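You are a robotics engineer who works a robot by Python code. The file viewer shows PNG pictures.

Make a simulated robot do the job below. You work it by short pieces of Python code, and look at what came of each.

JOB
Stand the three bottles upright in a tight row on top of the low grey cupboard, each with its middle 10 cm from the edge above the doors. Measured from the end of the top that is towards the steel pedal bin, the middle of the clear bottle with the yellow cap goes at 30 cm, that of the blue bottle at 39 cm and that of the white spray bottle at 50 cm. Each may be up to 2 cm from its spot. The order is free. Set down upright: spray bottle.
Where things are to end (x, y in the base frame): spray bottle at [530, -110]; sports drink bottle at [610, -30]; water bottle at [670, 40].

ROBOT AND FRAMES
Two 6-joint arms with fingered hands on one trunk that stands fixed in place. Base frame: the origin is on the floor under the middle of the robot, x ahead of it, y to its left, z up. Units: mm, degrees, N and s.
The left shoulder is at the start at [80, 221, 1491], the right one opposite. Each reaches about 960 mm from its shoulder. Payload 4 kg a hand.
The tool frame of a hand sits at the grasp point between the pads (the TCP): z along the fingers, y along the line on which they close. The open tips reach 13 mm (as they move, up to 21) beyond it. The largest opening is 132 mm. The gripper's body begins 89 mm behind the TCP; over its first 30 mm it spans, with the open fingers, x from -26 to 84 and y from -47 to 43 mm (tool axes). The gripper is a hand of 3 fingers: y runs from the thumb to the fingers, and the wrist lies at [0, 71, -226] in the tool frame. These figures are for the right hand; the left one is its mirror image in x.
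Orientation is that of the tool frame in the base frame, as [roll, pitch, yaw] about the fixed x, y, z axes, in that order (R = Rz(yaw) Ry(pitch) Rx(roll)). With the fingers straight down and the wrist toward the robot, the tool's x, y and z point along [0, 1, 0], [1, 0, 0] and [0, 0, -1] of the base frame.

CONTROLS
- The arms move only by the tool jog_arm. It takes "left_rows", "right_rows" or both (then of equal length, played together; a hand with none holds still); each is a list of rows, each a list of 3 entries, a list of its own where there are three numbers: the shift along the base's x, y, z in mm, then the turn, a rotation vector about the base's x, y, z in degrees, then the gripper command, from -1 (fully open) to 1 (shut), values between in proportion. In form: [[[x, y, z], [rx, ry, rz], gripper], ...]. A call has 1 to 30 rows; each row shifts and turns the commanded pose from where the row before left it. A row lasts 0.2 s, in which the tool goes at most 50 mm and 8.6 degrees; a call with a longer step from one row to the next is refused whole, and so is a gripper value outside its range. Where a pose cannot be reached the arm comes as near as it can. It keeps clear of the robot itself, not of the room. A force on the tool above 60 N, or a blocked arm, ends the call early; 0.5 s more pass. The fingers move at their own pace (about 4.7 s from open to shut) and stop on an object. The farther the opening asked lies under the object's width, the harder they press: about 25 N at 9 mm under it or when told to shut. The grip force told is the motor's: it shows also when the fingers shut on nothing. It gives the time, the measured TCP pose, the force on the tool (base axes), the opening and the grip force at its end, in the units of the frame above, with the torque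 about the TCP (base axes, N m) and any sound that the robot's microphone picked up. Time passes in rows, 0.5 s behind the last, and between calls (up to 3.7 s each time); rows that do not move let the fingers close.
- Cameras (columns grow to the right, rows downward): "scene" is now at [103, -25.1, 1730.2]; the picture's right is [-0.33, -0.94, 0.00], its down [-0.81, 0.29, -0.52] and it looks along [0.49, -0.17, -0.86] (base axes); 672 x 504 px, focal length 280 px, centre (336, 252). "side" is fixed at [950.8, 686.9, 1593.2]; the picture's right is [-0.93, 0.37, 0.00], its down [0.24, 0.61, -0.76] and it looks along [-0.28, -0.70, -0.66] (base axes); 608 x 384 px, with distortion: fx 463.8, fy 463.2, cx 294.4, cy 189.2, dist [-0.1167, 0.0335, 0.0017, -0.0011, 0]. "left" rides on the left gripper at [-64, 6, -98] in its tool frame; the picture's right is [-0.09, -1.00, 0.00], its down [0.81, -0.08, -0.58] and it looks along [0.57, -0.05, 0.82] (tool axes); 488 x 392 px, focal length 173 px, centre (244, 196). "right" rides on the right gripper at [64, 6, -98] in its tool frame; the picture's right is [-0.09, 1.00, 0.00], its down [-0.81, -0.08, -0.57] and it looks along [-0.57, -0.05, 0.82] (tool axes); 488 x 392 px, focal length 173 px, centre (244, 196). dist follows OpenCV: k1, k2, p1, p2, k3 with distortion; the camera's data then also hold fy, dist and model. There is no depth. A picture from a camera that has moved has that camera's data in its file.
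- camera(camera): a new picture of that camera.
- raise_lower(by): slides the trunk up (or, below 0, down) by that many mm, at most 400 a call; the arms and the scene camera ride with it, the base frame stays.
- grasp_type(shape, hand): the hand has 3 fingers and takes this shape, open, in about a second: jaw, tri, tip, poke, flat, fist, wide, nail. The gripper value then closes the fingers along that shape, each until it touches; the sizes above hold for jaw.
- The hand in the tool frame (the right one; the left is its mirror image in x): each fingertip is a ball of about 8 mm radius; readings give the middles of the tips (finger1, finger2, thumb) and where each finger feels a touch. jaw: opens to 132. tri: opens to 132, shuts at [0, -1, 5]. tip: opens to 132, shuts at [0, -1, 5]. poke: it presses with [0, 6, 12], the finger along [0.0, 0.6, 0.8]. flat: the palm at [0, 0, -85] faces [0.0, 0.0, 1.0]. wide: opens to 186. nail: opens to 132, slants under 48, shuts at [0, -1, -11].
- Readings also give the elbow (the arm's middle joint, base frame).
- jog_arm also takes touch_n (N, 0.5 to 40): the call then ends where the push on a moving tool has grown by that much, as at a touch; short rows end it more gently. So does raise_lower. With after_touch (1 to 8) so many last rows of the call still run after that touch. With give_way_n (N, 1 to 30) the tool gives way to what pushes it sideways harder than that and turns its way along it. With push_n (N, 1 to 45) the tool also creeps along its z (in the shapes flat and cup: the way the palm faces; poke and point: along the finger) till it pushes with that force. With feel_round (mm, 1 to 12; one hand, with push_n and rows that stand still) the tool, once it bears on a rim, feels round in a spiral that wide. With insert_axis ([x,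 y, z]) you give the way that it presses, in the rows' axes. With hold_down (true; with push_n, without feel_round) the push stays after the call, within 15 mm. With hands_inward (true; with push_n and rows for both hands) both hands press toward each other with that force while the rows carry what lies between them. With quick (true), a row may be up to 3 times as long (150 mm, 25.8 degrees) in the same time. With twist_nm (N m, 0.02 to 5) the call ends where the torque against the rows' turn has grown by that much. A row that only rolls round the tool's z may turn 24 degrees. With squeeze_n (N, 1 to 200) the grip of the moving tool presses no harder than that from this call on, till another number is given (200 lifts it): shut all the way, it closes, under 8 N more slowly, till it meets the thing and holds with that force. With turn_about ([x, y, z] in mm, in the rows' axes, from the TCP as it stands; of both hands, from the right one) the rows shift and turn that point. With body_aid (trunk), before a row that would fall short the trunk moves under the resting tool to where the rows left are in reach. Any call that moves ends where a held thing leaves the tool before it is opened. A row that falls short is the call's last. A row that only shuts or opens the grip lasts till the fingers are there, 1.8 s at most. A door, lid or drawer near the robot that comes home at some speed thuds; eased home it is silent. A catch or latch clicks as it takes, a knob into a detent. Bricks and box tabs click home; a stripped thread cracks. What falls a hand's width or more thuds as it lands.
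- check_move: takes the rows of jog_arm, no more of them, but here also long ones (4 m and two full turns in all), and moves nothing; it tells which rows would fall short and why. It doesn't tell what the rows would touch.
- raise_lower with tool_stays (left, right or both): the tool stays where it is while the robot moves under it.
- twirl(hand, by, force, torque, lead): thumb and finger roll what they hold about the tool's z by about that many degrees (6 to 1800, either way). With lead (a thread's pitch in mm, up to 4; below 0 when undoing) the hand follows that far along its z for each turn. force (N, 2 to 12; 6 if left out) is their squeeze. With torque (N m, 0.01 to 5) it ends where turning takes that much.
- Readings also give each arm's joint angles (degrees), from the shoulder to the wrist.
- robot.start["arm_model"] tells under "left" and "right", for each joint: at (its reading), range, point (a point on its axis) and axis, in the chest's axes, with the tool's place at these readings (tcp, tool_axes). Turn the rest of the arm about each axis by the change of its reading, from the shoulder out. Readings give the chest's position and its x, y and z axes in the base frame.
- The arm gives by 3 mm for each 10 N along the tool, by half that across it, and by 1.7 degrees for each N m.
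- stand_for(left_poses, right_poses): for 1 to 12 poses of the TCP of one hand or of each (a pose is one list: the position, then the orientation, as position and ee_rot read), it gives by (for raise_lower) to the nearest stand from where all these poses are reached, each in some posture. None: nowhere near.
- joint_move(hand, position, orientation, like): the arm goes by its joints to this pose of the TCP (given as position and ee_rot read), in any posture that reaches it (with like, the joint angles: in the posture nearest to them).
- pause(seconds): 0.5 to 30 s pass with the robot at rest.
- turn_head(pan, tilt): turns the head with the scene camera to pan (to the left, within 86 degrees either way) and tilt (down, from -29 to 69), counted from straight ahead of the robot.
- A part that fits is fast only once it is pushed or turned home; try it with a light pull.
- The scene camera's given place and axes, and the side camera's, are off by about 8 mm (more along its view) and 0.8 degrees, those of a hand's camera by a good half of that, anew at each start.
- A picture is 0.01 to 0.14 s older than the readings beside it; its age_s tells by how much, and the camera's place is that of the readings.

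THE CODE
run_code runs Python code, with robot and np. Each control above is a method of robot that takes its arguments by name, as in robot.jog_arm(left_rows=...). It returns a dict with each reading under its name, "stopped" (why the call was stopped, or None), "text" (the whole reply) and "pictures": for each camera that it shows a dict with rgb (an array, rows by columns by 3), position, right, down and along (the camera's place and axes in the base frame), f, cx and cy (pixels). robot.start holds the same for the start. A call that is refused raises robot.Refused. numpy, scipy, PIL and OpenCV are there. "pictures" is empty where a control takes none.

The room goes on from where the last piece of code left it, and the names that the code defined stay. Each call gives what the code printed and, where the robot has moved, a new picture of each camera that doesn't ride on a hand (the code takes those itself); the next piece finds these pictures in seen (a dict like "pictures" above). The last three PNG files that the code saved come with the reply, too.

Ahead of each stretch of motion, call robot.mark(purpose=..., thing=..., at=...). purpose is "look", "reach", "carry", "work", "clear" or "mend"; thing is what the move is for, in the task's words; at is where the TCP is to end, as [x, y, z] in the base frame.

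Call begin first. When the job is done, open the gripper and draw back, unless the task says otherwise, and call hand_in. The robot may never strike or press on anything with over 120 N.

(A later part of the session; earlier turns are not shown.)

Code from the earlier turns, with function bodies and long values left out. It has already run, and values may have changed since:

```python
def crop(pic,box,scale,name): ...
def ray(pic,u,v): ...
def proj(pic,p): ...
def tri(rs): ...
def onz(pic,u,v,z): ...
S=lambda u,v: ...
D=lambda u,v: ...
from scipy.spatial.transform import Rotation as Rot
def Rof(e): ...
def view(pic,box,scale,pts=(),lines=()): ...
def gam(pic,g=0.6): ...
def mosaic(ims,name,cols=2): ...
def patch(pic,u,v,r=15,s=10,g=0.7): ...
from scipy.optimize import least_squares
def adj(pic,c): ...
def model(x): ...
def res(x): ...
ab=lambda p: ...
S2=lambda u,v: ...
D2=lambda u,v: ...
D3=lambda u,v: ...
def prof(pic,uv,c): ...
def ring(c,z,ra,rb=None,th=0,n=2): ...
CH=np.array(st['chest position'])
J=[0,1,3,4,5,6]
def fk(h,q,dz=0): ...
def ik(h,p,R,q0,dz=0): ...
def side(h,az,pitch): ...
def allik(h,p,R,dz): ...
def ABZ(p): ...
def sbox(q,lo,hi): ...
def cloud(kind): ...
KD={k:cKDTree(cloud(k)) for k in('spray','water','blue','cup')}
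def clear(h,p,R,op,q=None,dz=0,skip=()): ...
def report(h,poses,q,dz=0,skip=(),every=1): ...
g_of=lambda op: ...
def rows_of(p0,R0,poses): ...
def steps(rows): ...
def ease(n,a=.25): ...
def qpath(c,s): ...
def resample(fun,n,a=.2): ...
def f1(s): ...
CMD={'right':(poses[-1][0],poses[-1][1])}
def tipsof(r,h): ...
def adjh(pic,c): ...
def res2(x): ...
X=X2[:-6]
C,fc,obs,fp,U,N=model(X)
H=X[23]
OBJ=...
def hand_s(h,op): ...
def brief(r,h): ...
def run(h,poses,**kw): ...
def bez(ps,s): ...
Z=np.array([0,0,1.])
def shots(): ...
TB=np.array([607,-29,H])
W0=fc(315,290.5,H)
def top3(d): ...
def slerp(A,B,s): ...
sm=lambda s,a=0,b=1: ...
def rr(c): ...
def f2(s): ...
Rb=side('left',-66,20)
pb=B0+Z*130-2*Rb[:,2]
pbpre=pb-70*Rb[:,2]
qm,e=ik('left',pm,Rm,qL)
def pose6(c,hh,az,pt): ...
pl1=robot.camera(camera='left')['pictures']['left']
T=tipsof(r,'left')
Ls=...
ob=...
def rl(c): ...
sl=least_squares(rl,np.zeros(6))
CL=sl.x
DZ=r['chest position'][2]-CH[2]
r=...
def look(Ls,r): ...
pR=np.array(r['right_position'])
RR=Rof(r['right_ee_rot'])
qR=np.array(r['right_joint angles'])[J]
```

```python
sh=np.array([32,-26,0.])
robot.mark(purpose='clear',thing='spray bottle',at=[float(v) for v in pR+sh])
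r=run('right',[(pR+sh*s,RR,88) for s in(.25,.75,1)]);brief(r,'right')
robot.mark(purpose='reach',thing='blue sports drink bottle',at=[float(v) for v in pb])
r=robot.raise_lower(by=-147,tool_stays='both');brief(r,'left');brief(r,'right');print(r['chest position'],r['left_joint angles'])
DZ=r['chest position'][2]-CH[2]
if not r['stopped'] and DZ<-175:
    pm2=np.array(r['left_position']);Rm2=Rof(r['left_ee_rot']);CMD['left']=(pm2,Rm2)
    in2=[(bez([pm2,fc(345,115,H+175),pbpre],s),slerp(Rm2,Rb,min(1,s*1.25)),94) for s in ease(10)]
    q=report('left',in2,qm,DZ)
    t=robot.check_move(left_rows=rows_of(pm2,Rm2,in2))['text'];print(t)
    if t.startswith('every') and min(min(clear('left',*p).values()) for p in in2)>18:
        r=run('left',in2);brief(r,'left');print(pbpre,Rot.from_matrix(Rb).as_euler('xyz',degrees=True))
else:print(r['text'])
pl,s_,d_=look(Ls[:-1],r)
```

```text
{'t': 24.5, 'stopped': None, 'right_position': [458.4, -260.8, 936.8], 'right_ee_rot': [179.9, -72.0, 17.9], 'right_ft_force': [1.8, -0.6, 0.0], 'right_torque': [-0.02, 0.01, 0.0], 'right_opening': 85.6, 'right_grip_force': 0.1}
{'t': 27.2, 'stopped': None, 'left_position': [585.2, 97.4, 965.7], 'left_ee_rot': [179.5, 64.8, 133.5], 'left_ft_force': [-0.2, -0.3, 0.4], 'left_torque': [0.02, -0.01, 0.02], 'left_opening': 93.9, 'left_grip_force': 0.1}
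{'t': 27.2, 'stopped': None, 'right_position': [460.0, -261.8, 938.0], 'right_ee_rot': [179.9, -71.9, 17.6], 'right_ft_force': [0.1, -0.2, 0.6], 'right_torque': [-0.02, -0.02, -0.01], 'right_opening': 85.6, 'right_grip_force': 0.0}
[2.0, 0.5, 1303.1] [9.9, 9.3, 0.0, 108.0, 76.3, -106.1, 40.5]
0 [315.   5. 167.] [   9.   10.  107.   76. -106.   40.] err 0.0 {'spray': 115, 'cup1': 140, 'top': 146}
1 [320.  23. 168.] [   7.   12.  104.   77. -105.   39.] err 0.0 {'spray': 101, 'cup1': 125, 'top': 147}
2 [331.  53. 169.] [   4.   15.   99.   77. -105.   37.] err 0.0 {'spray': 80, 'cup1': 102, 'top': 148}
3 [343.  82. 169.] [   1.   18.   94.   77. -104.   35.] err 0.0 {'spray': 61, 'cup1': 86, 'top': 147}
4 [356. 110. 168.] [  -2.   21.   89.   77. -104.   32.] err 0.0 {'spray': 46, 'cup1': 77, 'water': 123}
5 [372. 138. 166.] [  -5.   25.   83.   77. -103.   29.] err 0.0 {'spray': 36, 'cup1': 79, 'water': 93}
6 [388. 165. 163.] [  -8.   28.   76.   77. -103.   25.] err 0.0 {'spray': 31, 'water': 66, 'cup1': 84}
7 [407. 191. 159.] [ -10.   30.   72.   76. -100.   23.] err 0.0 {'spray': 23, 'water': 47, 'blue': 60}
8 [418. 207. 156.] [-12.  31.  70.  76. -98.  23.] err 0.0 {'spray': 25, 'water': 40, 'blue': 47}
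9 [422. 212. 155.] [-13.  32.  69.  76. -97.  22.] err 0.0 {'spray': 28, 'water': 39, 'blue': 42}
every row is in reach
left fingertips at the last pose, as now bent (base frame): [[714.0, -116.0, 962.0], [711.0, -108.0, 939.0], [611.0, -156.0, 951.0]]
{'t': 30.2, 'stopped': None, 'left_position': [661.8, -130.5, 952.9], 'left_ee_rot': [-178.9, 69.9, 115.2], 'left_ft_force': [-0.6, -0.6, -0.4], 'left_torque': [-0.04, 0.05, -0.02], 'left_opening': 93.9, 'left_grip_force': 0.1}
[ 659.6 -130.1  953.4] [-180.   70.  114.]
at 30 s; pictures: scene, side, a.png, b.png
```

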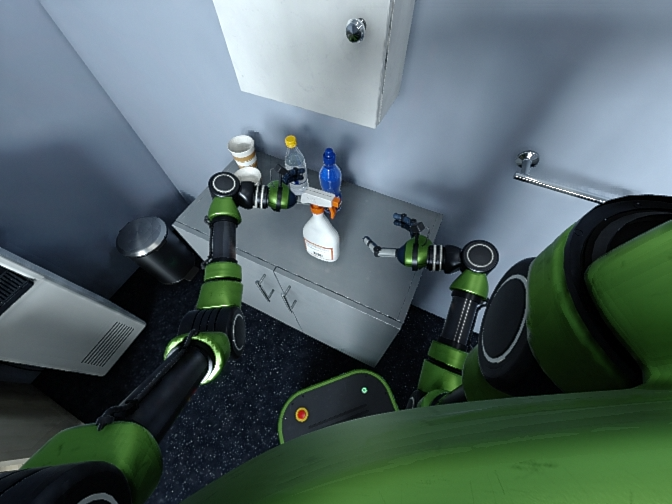

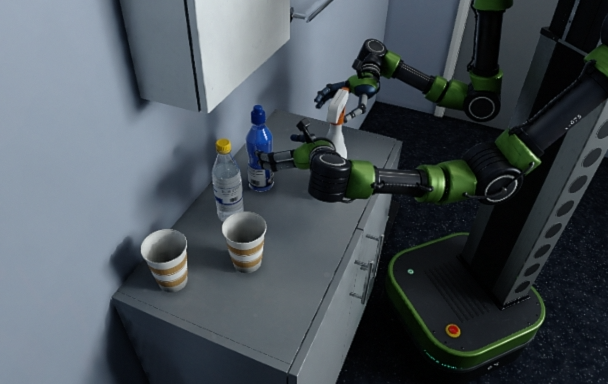

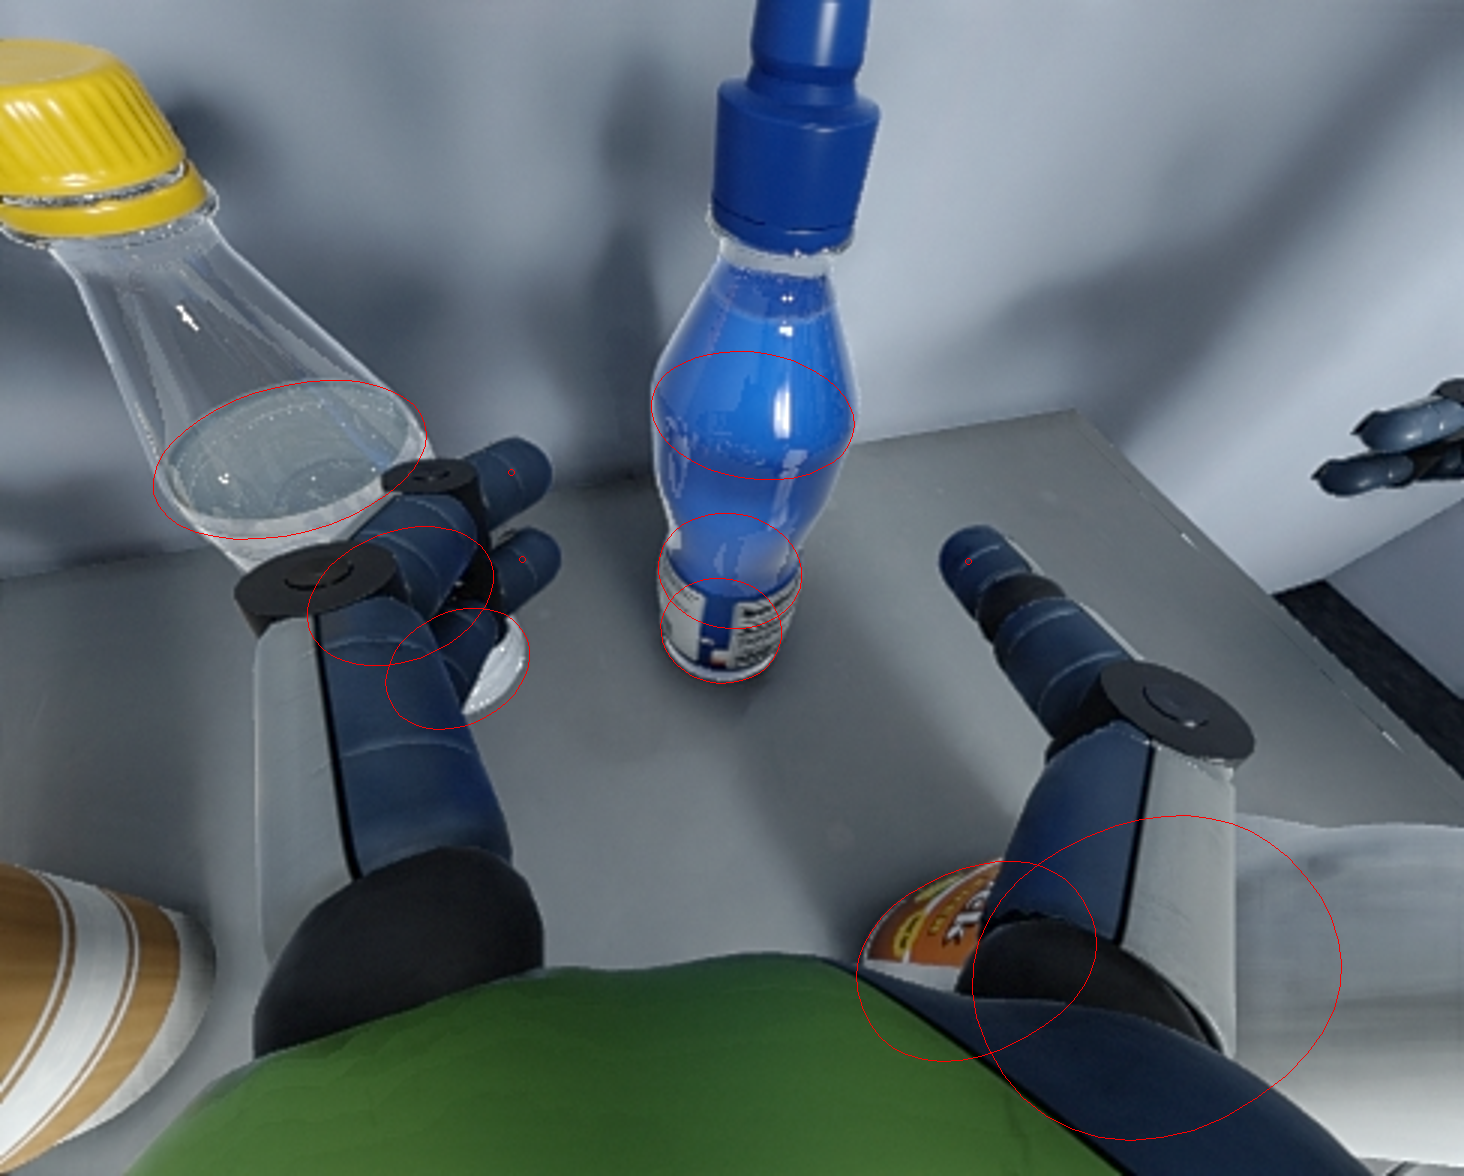

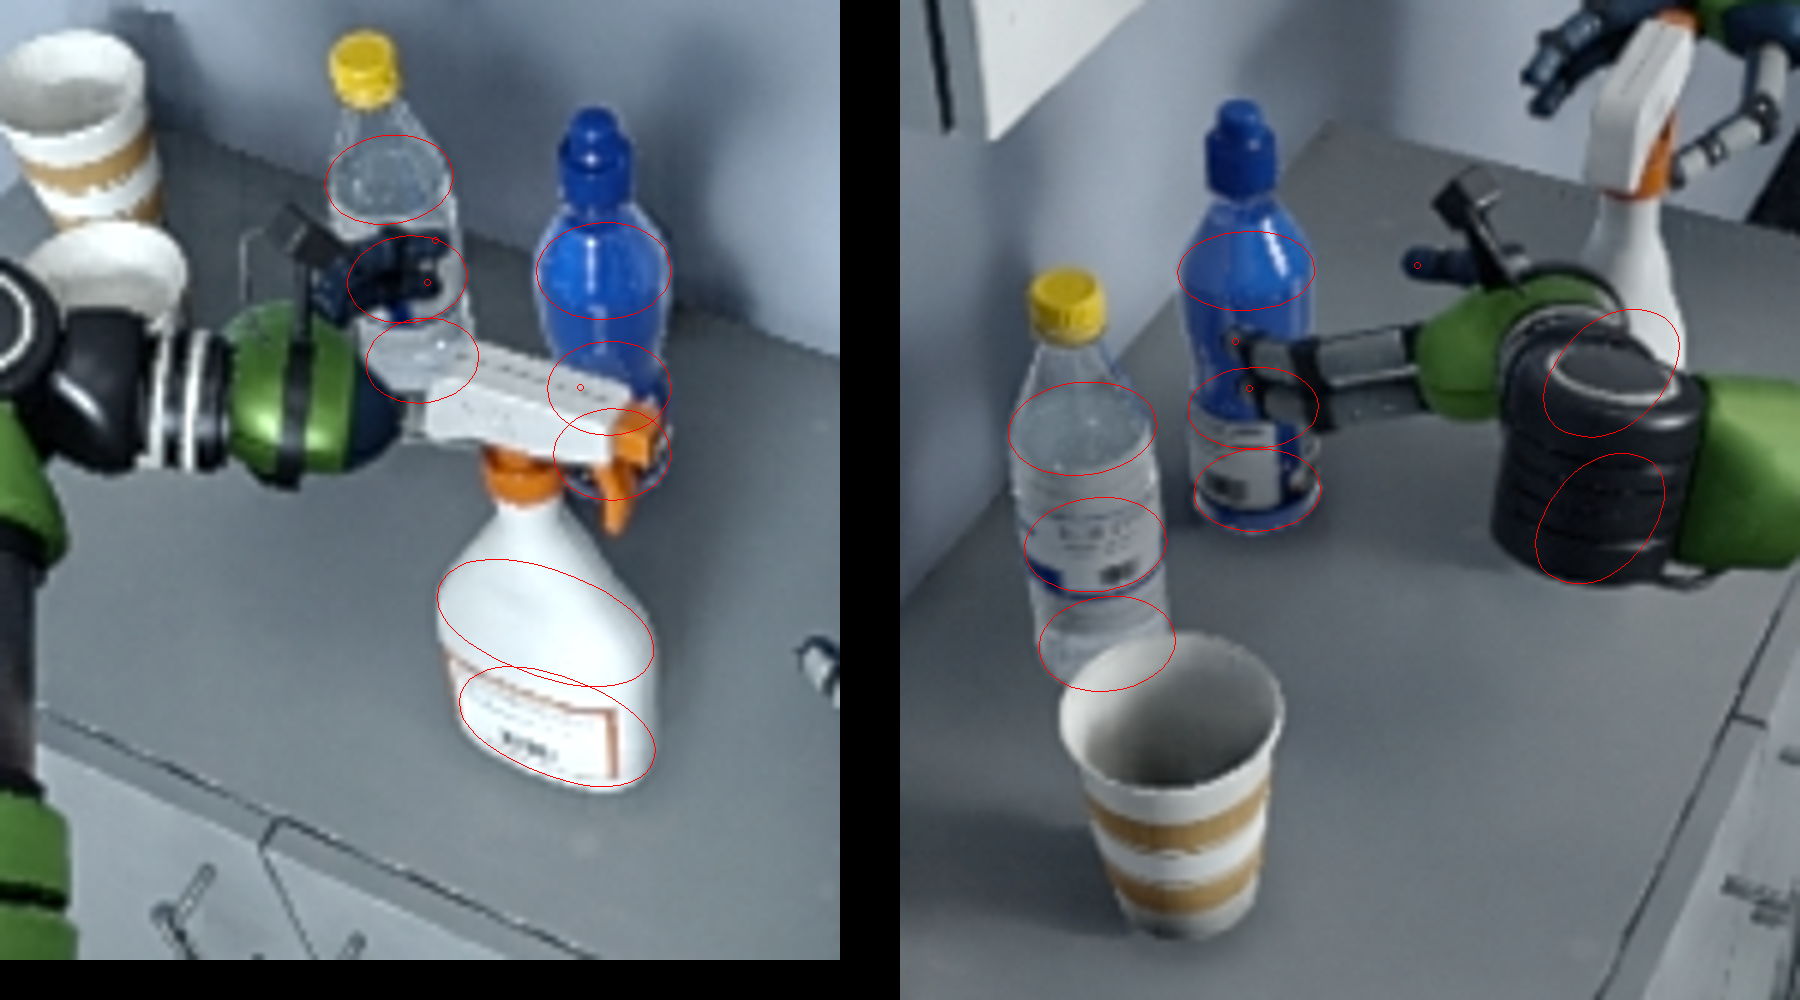

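```python
def sync(r,h='left'):CMD[h]=(np.array(r[h+'_position']),Rof(r[h+'_ee_rot']));return CMD[h]
pa,Ra=sync(r);B0=fc(448,275,H);pb=B0+Z*130-2*Rb[:,2]
poses=[(pa+(pb-pa)*s,slerp(Ra,Rb,s),94-6*s) for s in ease(6,.4)]
report('left',poses,q,DZ)
r=run('left',poses);brief(r,'left');print(pb)
if not r['stopped'] and np.linalg.norm(r['left_ft_force'])<2.5:
    r=robot.jog_arm(left_rows=[[[0,0,0],[0,0,0],1]],squeeze_n=20);brief(r,'left');print(r['left_fingertips'],r.get('left_touch'))
pl,s_,d_=look([ring(B0,H+z,33) for z in(5,60,145)]+[ring(B0,H+218,16)],r)
```

```text
0 [423. 217. 153.] [-13.  33.  67.  76. -97.  22.] err 0.0 {'spray': 31, 'water': 36, 'blue': 39}
1 [427. 227. 149.] [-14.  34.  65.  76. -96.  21.] err 0.0 {'blue': 31, 'water': 33, 'spray': 36}
2 [434. 244. 142.] [-16.  36.  60.  75. -94.  18.] err 0.0 {'blue': 19, 'water': 33, 'spray': 38}
3 [441. 260. 136.] [-17.  38.  55.  75. -92.  16.] err 0.0 {'blue': 13, 'water': 33, 'spray': 37}
4 [446. 270. 132.] [-18.  40.  51.  75. -90.  14.] err 0.0 {'blue': 11, 'water': 30, 'spray': 39}
5 [447. 273. 131.] [-18.  41.  50.  75. -90.  14.] err 0.0 {'blue': 11, 'water': 30, 'spray': 40}
{'t': 32.0, 'stopped': None, 'left_position': [684.4, -190.7, 929.3], 'left_ee_rot': [179.7, 70.3, 114.0], 'left_ft_force': [0.3, -0.1, 0.2], 'left_torque': [0.0, -0.02, -0.01], 'left_opening': 88.0, 'left_grip_force': 0.1}
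[ 685.6 -190.9  929.5]
{'t': 33.7, 'stopped': None, 'left_position': [684.8, -190.9, 928.9], 'left_ee_rot': [180.0, 70.4, 114.0], 'left_ft_force': [0.5, -1.4, 0.4], 'left_torque': [0.01, 0.03, -0.01], 'left_opening': 59.2, 'left_grip_force': 19.8}
[[-11.7, 38.6, 5.0], [11.8, 39.3, 5.1], [0.3, -37.2, 3.8]] [[-10.6, 34.7, 3.8], [11.5, 34.1, 5.5], [-0.2, -30.9, 3.2]]
at 34 s; pictures: scene, side, a.png, b.png
```

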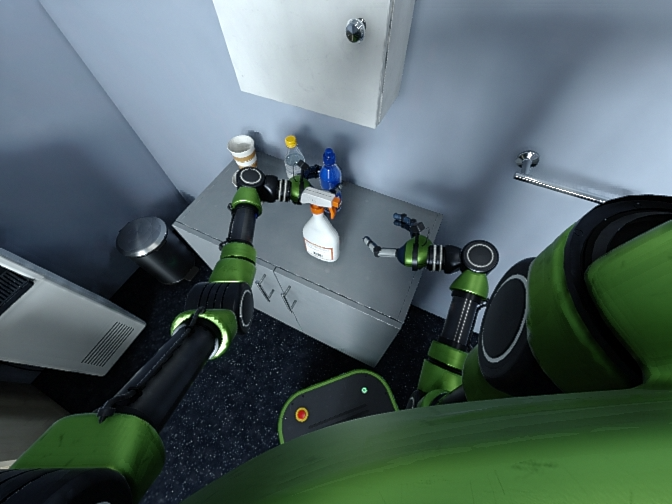

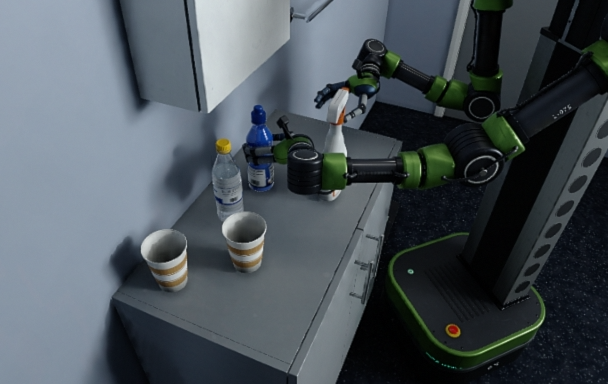

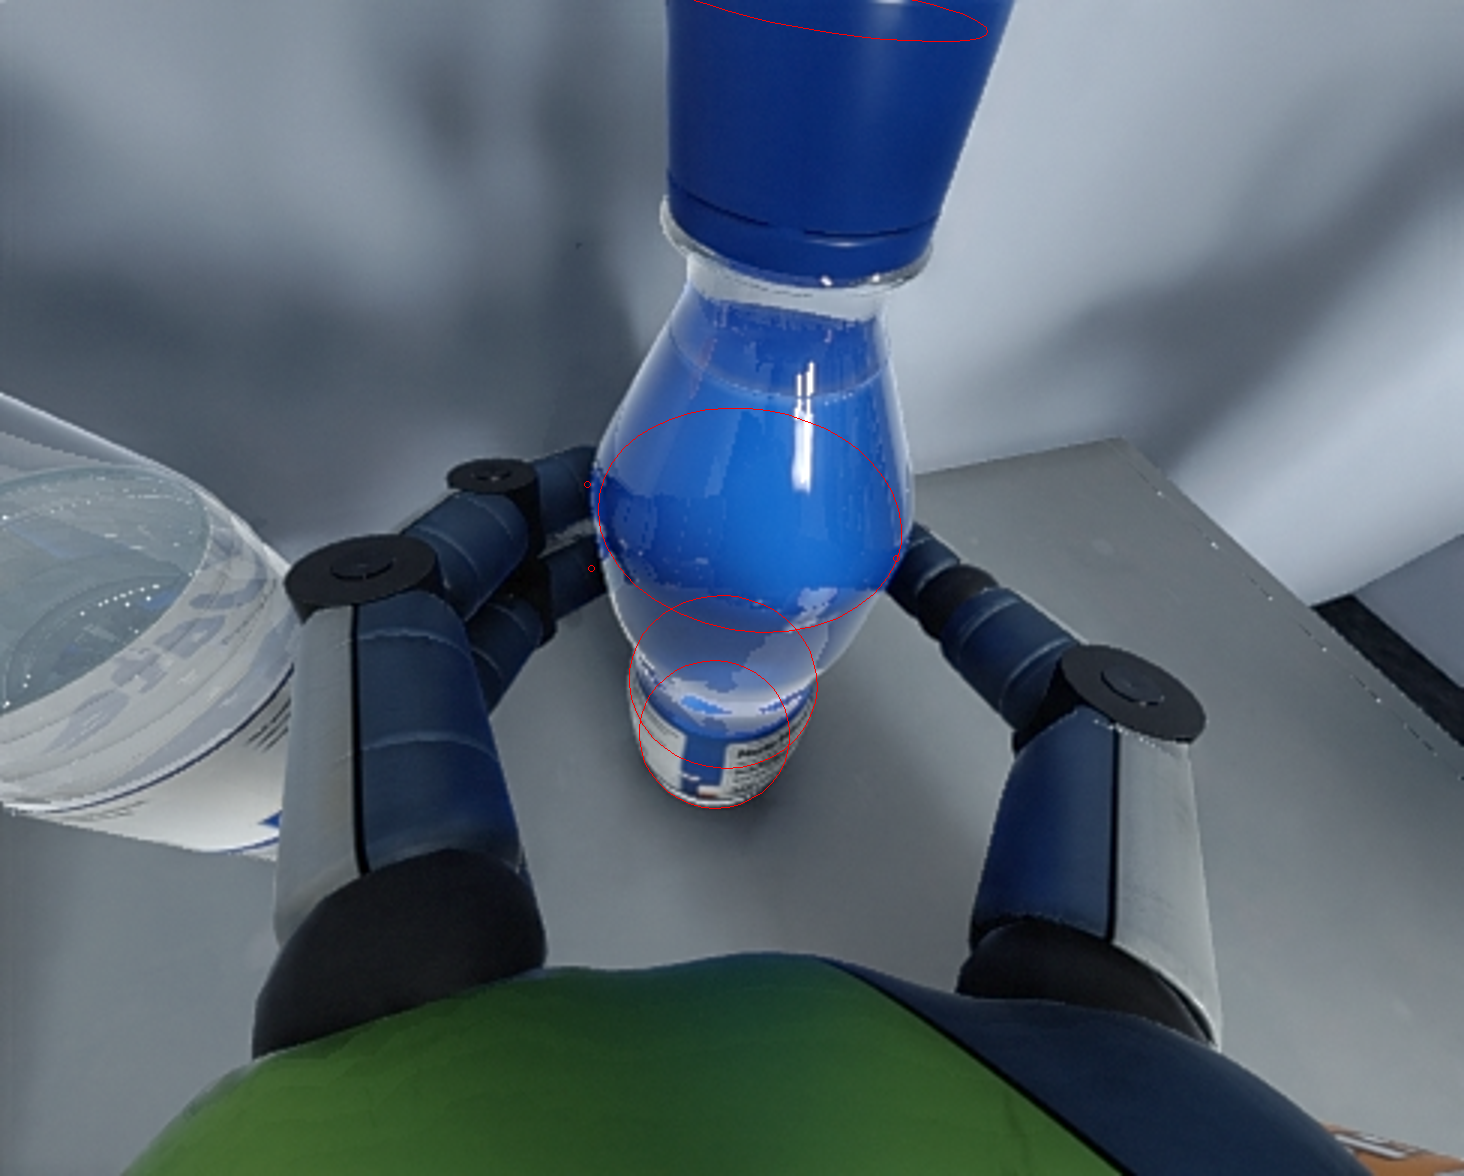

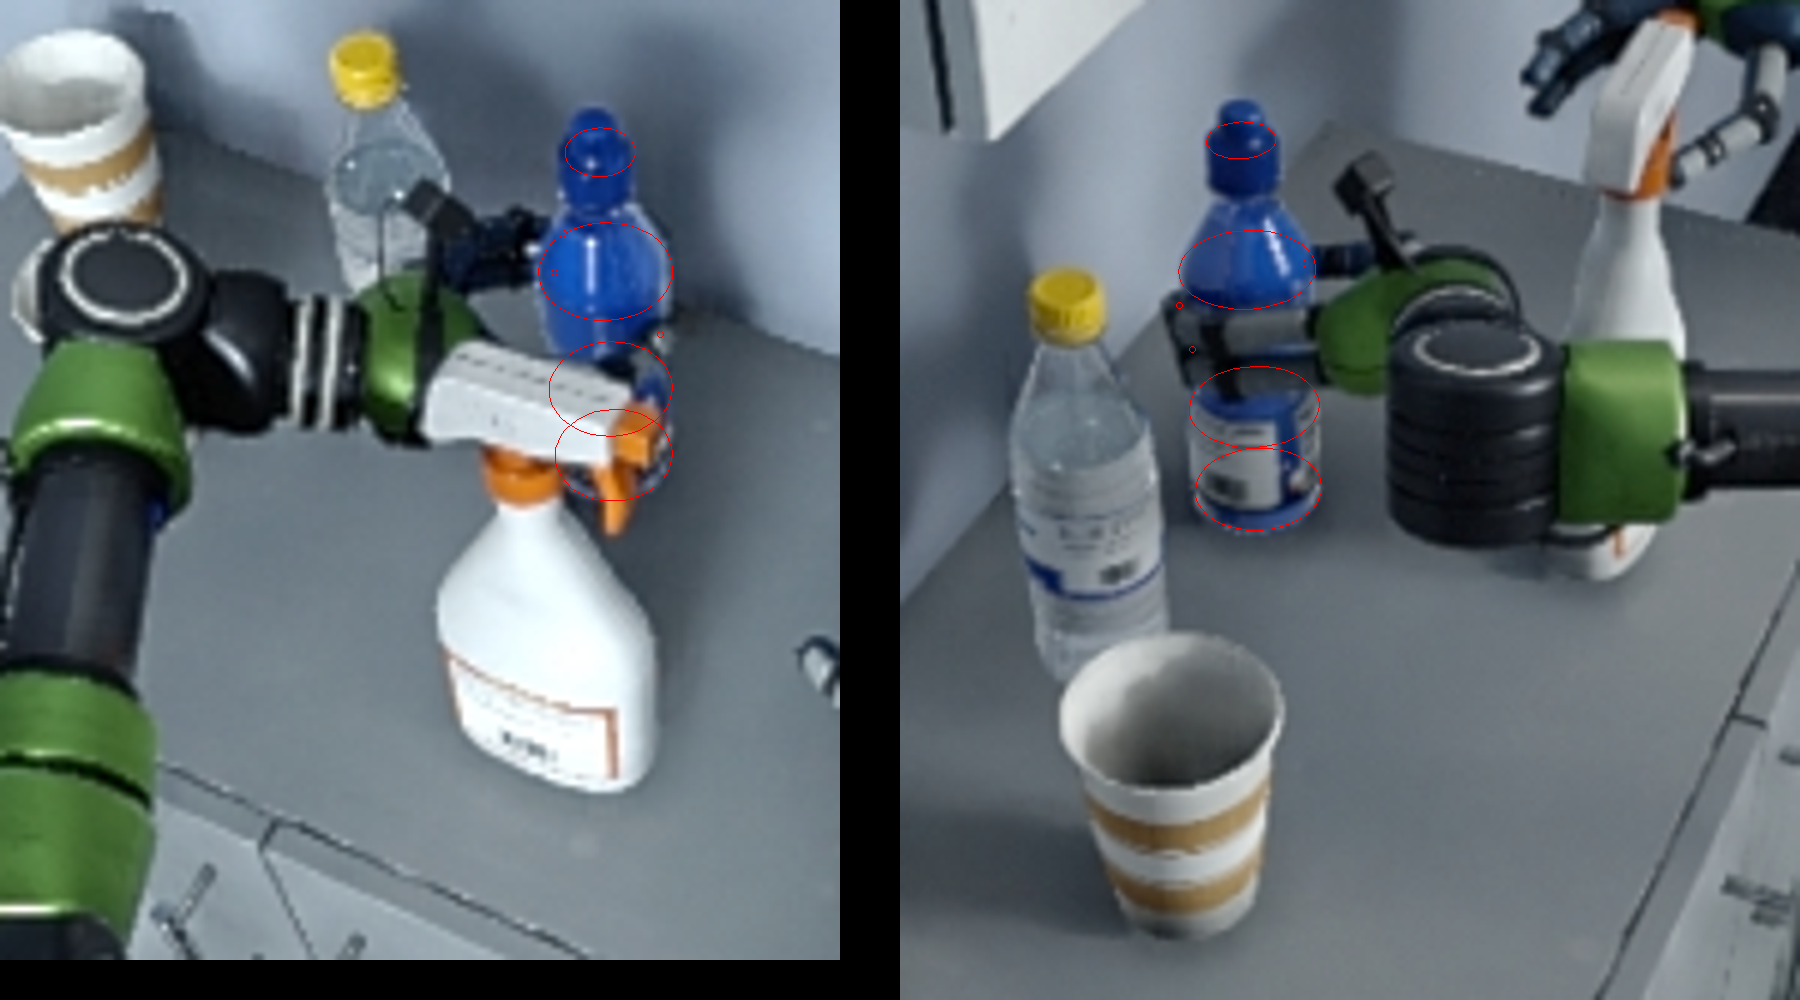

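```python
def hand_s(h,op):
    s=[];ty=op/2+8.5;ky=ty+np.interp(op,[55,95,132],[9,3,-8])
    for y,z,r in[(ty,5,8.5),(ty+(ky-ty)*.1,-3,8.5),(ty+(ky-ty)*.3,-12,9),(ty+(ky-ty)*.55,-22,9.5),(ty+(ky-ty)*.8,-32,10),(ky,-42,11.5)]+[(ky+(33-ky)*t,-42-48*t,11) for t in(.25,.5,.75,1)]:
        s+=[[12,y,z,r],[-12,y,z,r],[0,-y,z,r]]
    s+=[[0,20,-113,29],[0,-20,-113,29],[64,6,-102,23],[38,6,-108,22]]
    s+=[[0,71*t,-141-85*t,38] for t in(0,.3,.6)]+[[0,71,-226,55]]
    s=np.array(s,float)
    if h=='left':s[:,0]*=-1
    return s
def carry(c0,ctrl,c1,daz,n,kind,op,turn=(0,.8)):
    pa,Ra=CMD['left'];out=[];chk=[];bc=[]
    pts=[c0]+ctrl+[c1]
    f=lambda s:(bez(pts,s),np.eye(3),s)
    for c,_,s in resample(f,n,.3):
        Rz=Rot.from_euler('z',daz*sm(s,*turn),degrees=True).as_matrix()
        p=c+Rz@(pa-c0);out.append((p,Rz@Ra,0));chk.append((p,Rz@Ra,op))
        cl_=KD[kind].data[::7]+(ab(c)-[0,0,H])
        bc.append(round(min(KD[k].query(cl_-[cc[0],cc[1],0])[0].min() for n_,(k,cc) in OBJ.items() if n_!=kind)))
    print('bottle clearance',bc);return out,chk
cB,chk=carry(B0,[B0+Z*40,fc(385,215,H+30),fc(365,125,H+25),TB+Z*25],TB+Z*4,-6,15,'blue',60)
q=report('left',chk,q,DZ,['blue']);rows=rows_of(*CMD['left'],cB);print(steps(rows))
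t=robot.check_move(left_rows=rows)['text'];print(t)
if t.startswith('every') and min(min(clear('left',*p,skip=['blue']).values()) for p in chk)>14:
    robot.mark(purpose='carry',thing='blue sports drink bottle',at=[float(v) for v in cB[-1][0]-4*Z])
    r=run('left',cB);brief(r,'left');print(cB[-1][0],r['left_joint angles'],r.get('left_touch'))
    pl,s_,d_=look([ring(TB,H+4+z,33) for z in(5,60,145)]+[ring(TB,H+4+218,16)]+Ls[:2],r)
```

```text
bottle clearance [68, 67, 63, 57, 52, 51, 56, 56, 48, 41, 35, 31, 27, 25, 25]
0 [447. 273. 133.] [-18.  40.  50.  75. -90.  14.] err 0.0 {'water': 39, 'spray': 41, 'cup1': 77}
1 [446. 272. 139.] [-18.  40.  52.  75. -91.  15.] err 0.0 {'water': 39, 'spray': 42, 'cup1': 81}
2 [441. 266. 147.] [-17.  40.  54.  75. -92.  17.] err 0.0 {'water': 39, 'spray': 41, 'cup1': 87}
3 [432. 255. 154.] [-16.  39.  57.  75. -94.  18.] err 0.0 {'water': 39, 'spray': 39, 'cup1': 92}
4 [421. 239. 157.] [-14.  38.  59.  75. -97.  19.] err 0.0 {'water': 38, 'spray': 41, 'cup1': 97}
5 [411. 222. 159.] [ -12.   36.   62.   76. -100.   19.] err 0.0 {'water': 39, 'spray': 49, 'cup1': 103}
6 [402. 204. 159.] [ -11.   35.   64.   76. -102.   20.] err 0.0 {'water': 46, 'spray': 47, 'cup1': 97}
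7 [394. 186. 159.] [  -9.   33.   67.   77. -105.   20.] err 0.0 {'spray': 45, 'water': 57, 'cup1': 91}
8 [388. 167. 158.] [  -7.   32.   69.   77. -107.   20.] err 0.0 {'spray': 45, 'water': 71, 'cup1': 88}
9 [383. 147. 156.] [  -6.   30.   72.   78. -110.   21.] err 0.0 {'spray': 41, 'water': 86, 'cup1': 89}
10 [381. 128. 153.] [  -4.   28.   75.   79. -112.   21.] err 0.0 {'spray': 35, 'cup1': 95, 'water': 103}
11 [383. 113. 149.] [  -3.   26.   77.   79. -113.   21.] err 0.0 {'spray': 31, 'cup1': 101, 'water': 117}
12 [385. 104. 143.] [  -3.   25.   79.   79. -113.   21.] err 0.0 {'spray': 27, 'cup1': 107, 'top': 121}
13 [387. 102. 137.] [  -3.   24.   78.   79. -113.   20.] err 0.0 {'spray': 24, 'cup1': 108, 'top': 115}
14 [387. 102. 135.] [  -3.   24.   78.   78. -113.   20.] err 0.0 {'spray': 23, 'cup1': 107, 'top': 113}
(np.float64(20.0066471267402), np.float64(0.7441951824565995))
every row is in reach
left fingertips at the last pose, as now bent (base frame): [[645.0, -23.0, 942.0], [643.0, -15.0, 920.0], [571.0, -42.0, 931.0]]
{'t': 37.1, 'stopped': None, 'left_position': [605.0, -27.0, 932.6], 'left_ee_rot': [179.7, 70.3, 107.9], 'left_ft_force': [0.6, 0.1, -5.7], 'left_torque': [0.01, 0.04, 0.03], 'left_opening': 59.1, 'left_grip_force': 20.1}
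[606.4 -27.2 933.5] [-2.5, 23.1, 0.0, 79.5, 78.8, -113.2, 20.2] [[-10.7, 34.4, 4.2], [11.1, 34.3, 5.0], [0.0, -30.6, 4.1]]
at 37 s; pictures: scene, side, a.png, b.png
```

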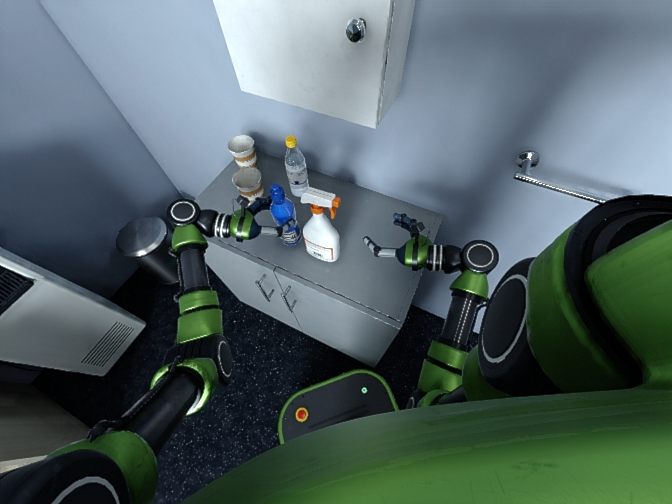

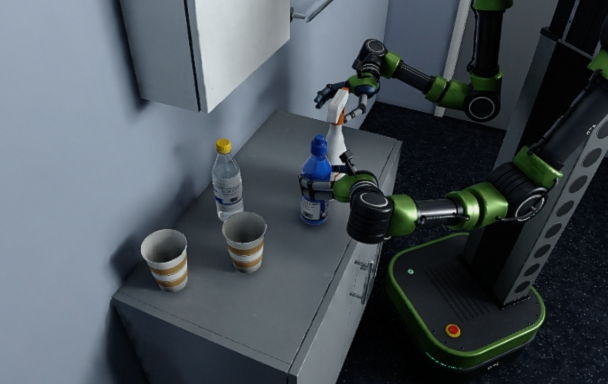

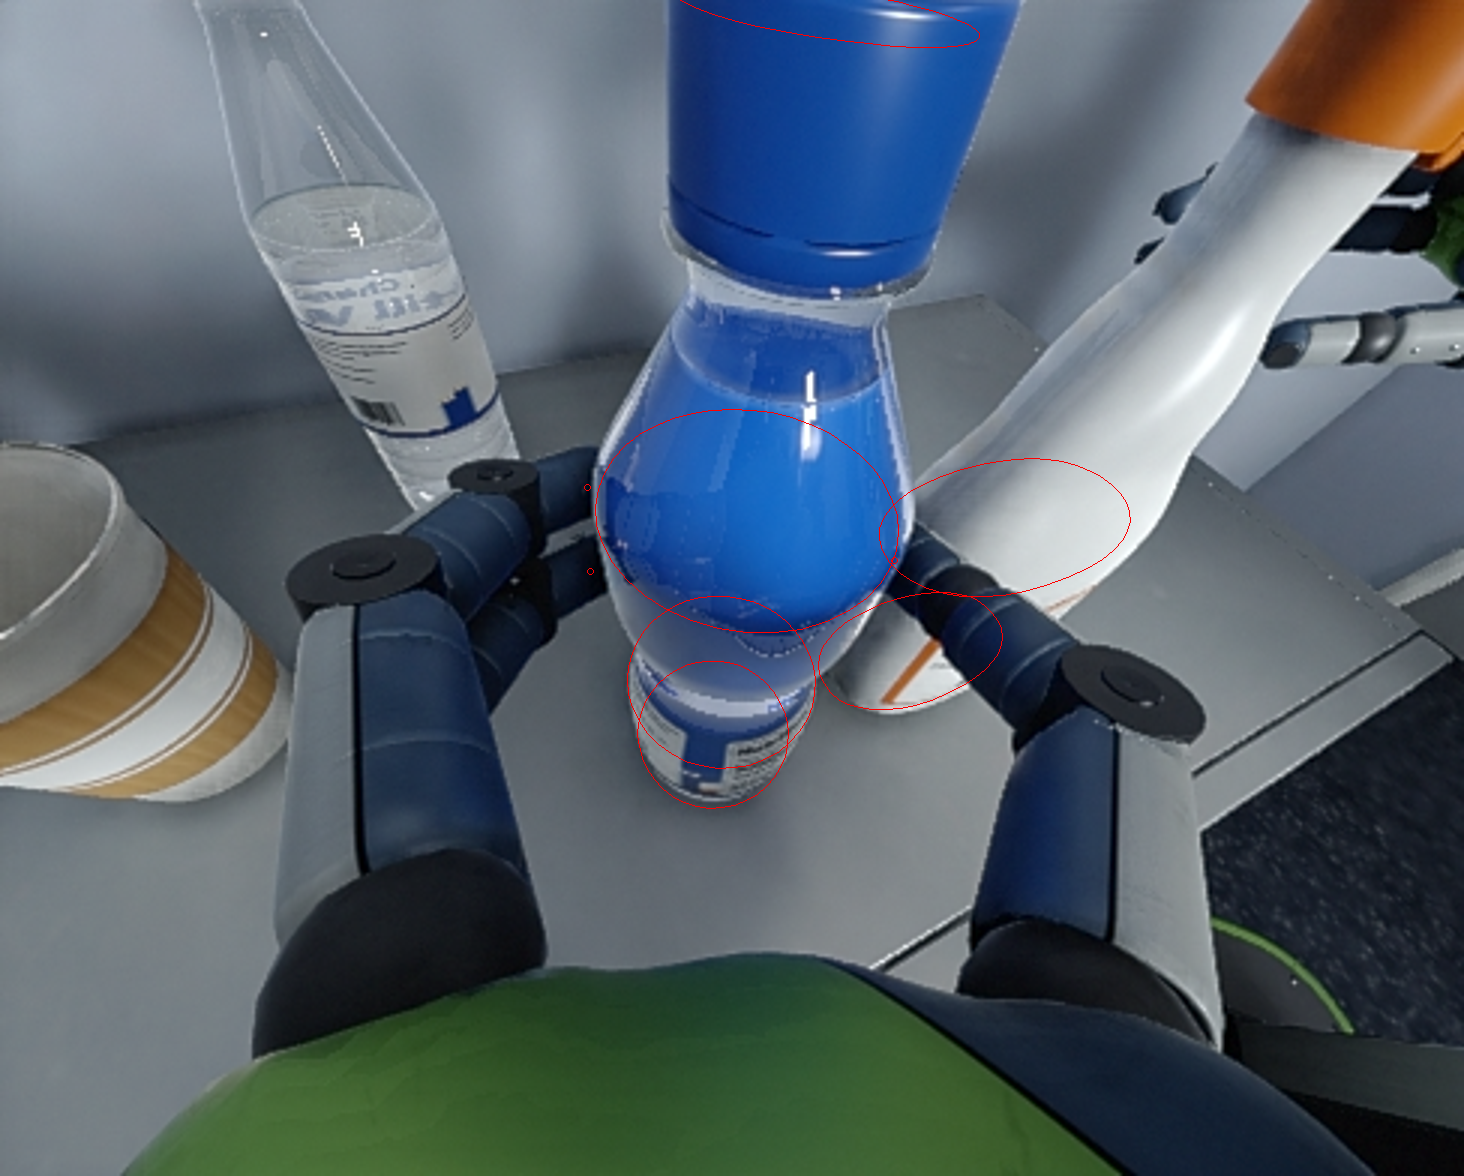

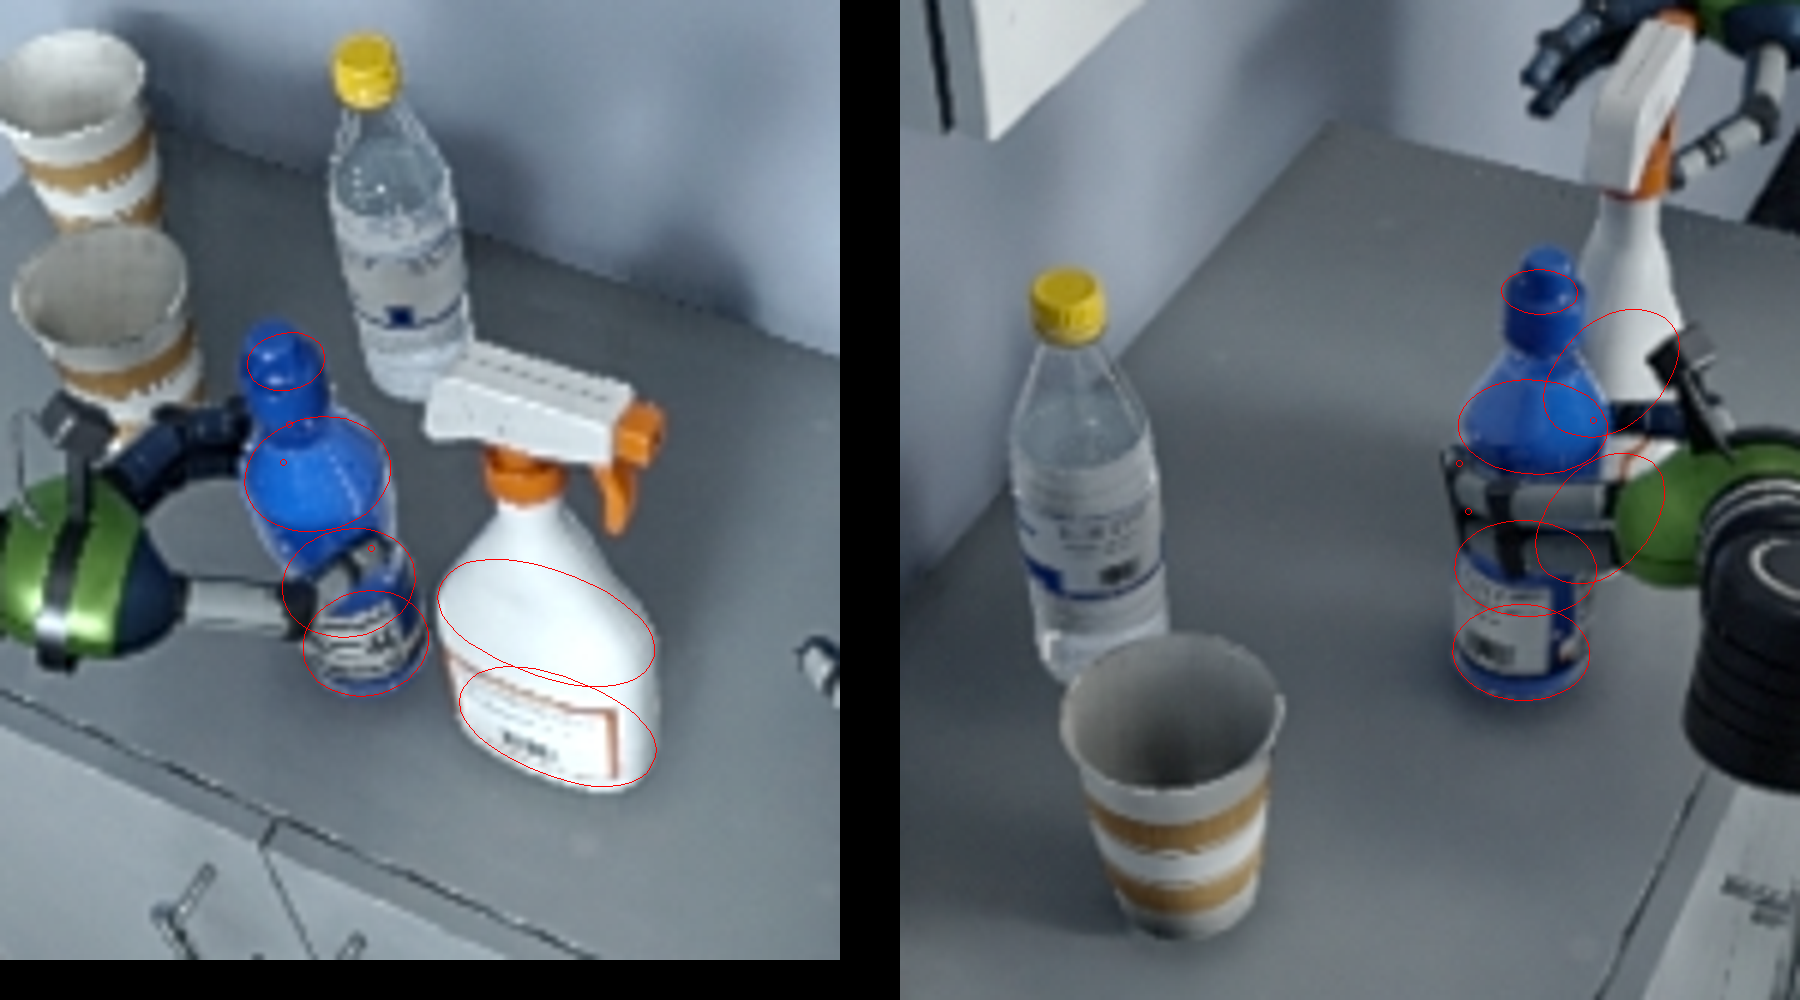

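```python
pa,Ra=CMD['left']
r=run('left',[(pa-Z*k*1.5+U*min(k,2)*0.7,Ra,0) for k in range(1,6)],touch_n=4.5);brief(r,'left')
pa,Ra=sync(r);OBJ['blue']=('blue',ab(TB)[:2])
Rw=side('left',-50,21);pw=W0+Z*113-2*Rw[:,2];pwpre=fc(302,222,H+150)
from scipy.interpolate import CubicSpline
way=[pa,pa-42*Ra[:,2],fc(330,42,H+158),fc(284,85,H+165),fc(282,155,H+163),pwpre]
d=np.r_[0,np.cumsum([np.linalg.norm(b-a) for a,b in zip(way,way[1:])])];cs=CubicSpline(d/d[-1],way,bc_type='natural');print(d/d[-1])
Rv=side('left',-56,21)
def f3(s):return cs(s),(slerp(Ra,Rv,sm(s,-.05,.4)-sm(0,-.05,.4)*(1-sm(s,0,.4))) if s<.7 else slerp(Rv,side('left',-53,21),sm(s,.7,1))),84+8*sm(s,.3,.5)
toW=resample(f3,17,.2)
report('left',toW,q,DZ);rows=rows_of(pa,Ra,toW);print(steps(rows));print(robot.check_move(left_rows=rows)['text'])
report('left',[(pw,Rw,88)],q,DZ)
```

```text
{'t': 38.7, 'stopped': "stopped in row 5 (left hand): the force on the tool changed by as much as was asked; the commanded pose now lies on the row's line, as far along as the tool got", 'left_position': [604.1, -27.7, 929.7], 'left_ee_rot': [180.0, 70.2, 108.1], 'left_ft_force': [-0.5, -0.2, -2.6], 'left_torque': [-0.03, -0.02, -0.01], 'left_opening': 59.1, 'left_grip_force': 20.2}
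[0.  0.1 0.3 0.5 0.8 1. ]
0 [388.  98. 132.] [  -2.   23.   79.   79. -113.   20.] err 0.0 {'blue': 8, 'spray': 15, 'cup1': 102}
1 [385.  89. 135.] [  -2.   22.   81.   79. -113.   21.] err 0.0 {'blue': 7, 'spray': 22, 'cup1': 105}
2 [379.  78. 140.] [  -0.   20.   85.   80. -113.   23.] err 0.0 {'blue': 11, 'spray': 33, 'cup1': 106}
3 [370.  64. 146.] [   2.   18.   89.   80. -112.   26.] err 0.0 {'blue': 21, 'spray': 48, 'cup1': 109}
4 [357.  52. 151.] [   3.   17.   92.   80. -111.   28.] err 0.0 {'blue': 24, 'spray': 64, 'cup1': 110}
5 [342.  44. 155.] [   5.   16.   94.   80. -111.   29.] err 0.0 {'blue': 28, 'spray': 79, 'cup1': 109}
6 [324.  43. 159.] [   6.   17.   94.   80. -110.   30.] err 0.0 {'blue': 28, 'spray': 93, 'cup1': 102}
7 [304.  55. 163.] [   7.   20.   90.   79. -109.   30.] err 0.0 {'blue': 24, 'cup1': 85, 'spray': 104}
8 [289.  74. 164.] [   6.   23.   85.   79. -108.   28.] err 0.0 {'blue': 19, 'cup1': 64, 'spray': 110}
9 [280.  97. 165.] [   5.   27.   80.   78. -106.   27.] err 0.0 {'blue': 17, 'cup1': 45, 'spray': 116}
10 [278. 122. 165.] [   3.   30.   75.   77. -104.   25.] err 0.0 {'blue': 19, 'cup1': 33, 'spray': 118}
11 [280. 146. 164.] [   1.   32.   70.   76. -102.   24.] err 0.0 {'blue': 21, 'cup1': 30, 'water': 112}
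12 [286. 170. 161.] [ -1.  34.  67.  75. -99.  23.] err 0.0 {'blue': 19, 'cup1': 29, 'water': 89}
13 [292. 192. 157.] [ -3.  35.  64.  75. -95.  22.] err 0.0 {'blue': 22, 'cup1': 23, 'water': 67}
14 [297. 209. 153.] [ -5.  37.  61.  74. -93.  21.] err 0.0 {'cup1': 20, 'blue': 29, 'water': 53}
15 [301. 219. 151.] [ -6.  38.  59.  74. -91.  20.] err 0.0 {'cup1': 22, 'blue': 32, 'water': 45}
16 [302. 222. 150.] [ -6.  38.  58.  74. -91.  20.] err 0.0 {'cup1': 22, 'blue': 31, 'water': 42}
(np.float64(24.698161409823733), np.float64(3.0161856974710557))
every row is in reach
left fingertips at the last pose, as now bent (base frame): [[788.0, -36.0, 957.0], [783.0, -29.0, 935.0], [724.0, -77.0, 946.0]]
0 [315. 289. 114.] [-11.  50.  30.  76. -79.   7.] err 0.0 {'water': 11, 'cup1': 23, 'blue': 32}
at 39 s; pictures: scene, side
```

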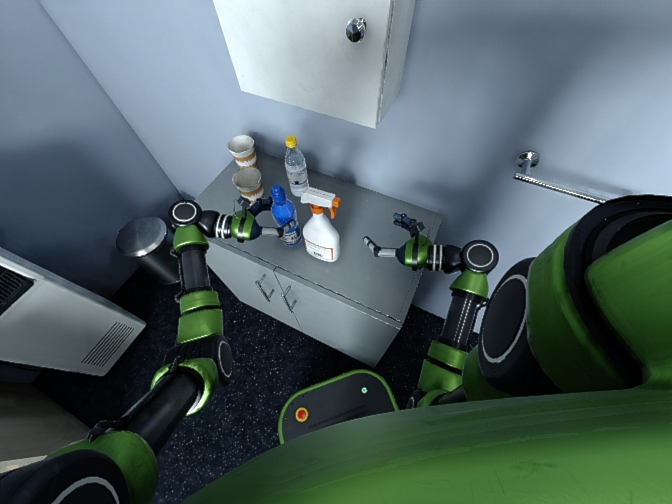

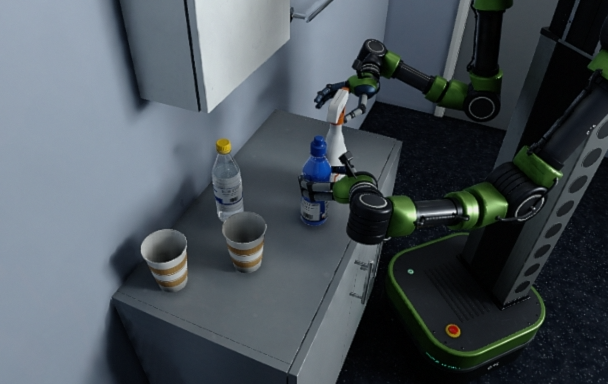

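```python
OBJ['blue']=('blue',ab(pa+2*Ra[:,2])[:2]);print(OBJ['blue'])
def f4(s):
    p,R,_=f3(s);return p,R,89
sA=0.2
segA=resample(lambda s:f4(s*sA),5,.3);segB=resample(lambda s:f4(sA+s*(1-sA)),13,.2)
robot.mark(purpose='clear',thing='blue sports drink bottle',at=[float(v) for v in segA[-1][0]])
r=robot.jog_arm(left_rows=[[[0,0,0],[0,0,0],g_of(89)]]);brief(r,'left');print(r.get('left_touch'))
assert r['left_opening']>80 and not r.get('left_touch')
r=run('left',segA);brief(r,'left')
assert not r['stopped'] and np.linalg.norm(np.array(r['left_position'])-segA[-1][0])<5
robot.mark(purpose='reach',thing='clear water bottle with the yellow cap',at=[float(v) for v in pw])
r=run('left',segB);brief(r,'left');print(segB[-1][0])
pl,s_,d_=look([ring(TB,H+z,33) for z in(5,60,145)]+[ring(W0,H+z,33) for z in(5,70,140)]+[ring(W0,H+216,16)],r)
```

```text
('blue', array([389.7, 102.1]))
{'t': 39.9, 'stopped': None, 'left_position': [603.8, -27.1, 929.2], 'left_ee_rot': [179.7, 70.3, 107.9], 'left_ft_force': [0.2, -0.4, 0.0], 'left_torque': [0.01, -0.01, 0.03], 'left_opening': 88.7, 'left_grip_force': 0.2}
None
{'t': 42.1, 'stopped': None, 'left_position': [592.5, 27.4, 948.7], 'left_ee_rot': [179.6, 69.7, 116.7], 'left_ft_force': [0.2, 0.2, 1.1], 'left_torque': [0.04, 0.0, -0.01], 'left_opening': 88.8, 'left_grip_force': 0.0}
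{'t': 45.2, 'stopped': None, 'left_position': [751.7, -53.0, 946.6], 'left_ee_rot': [179.6, 68.7, 126.4], 'left_ft_force': [-0.3, 0.5, 0.5], 'left_torque': [-0.03, -0.01, 0.0], 'left_opening': 88.8, 'left_grip_force': 0.0}
[751.6 -51.6 948.8]
at 45 s; pictures: scene, side, a.png, b.png
```

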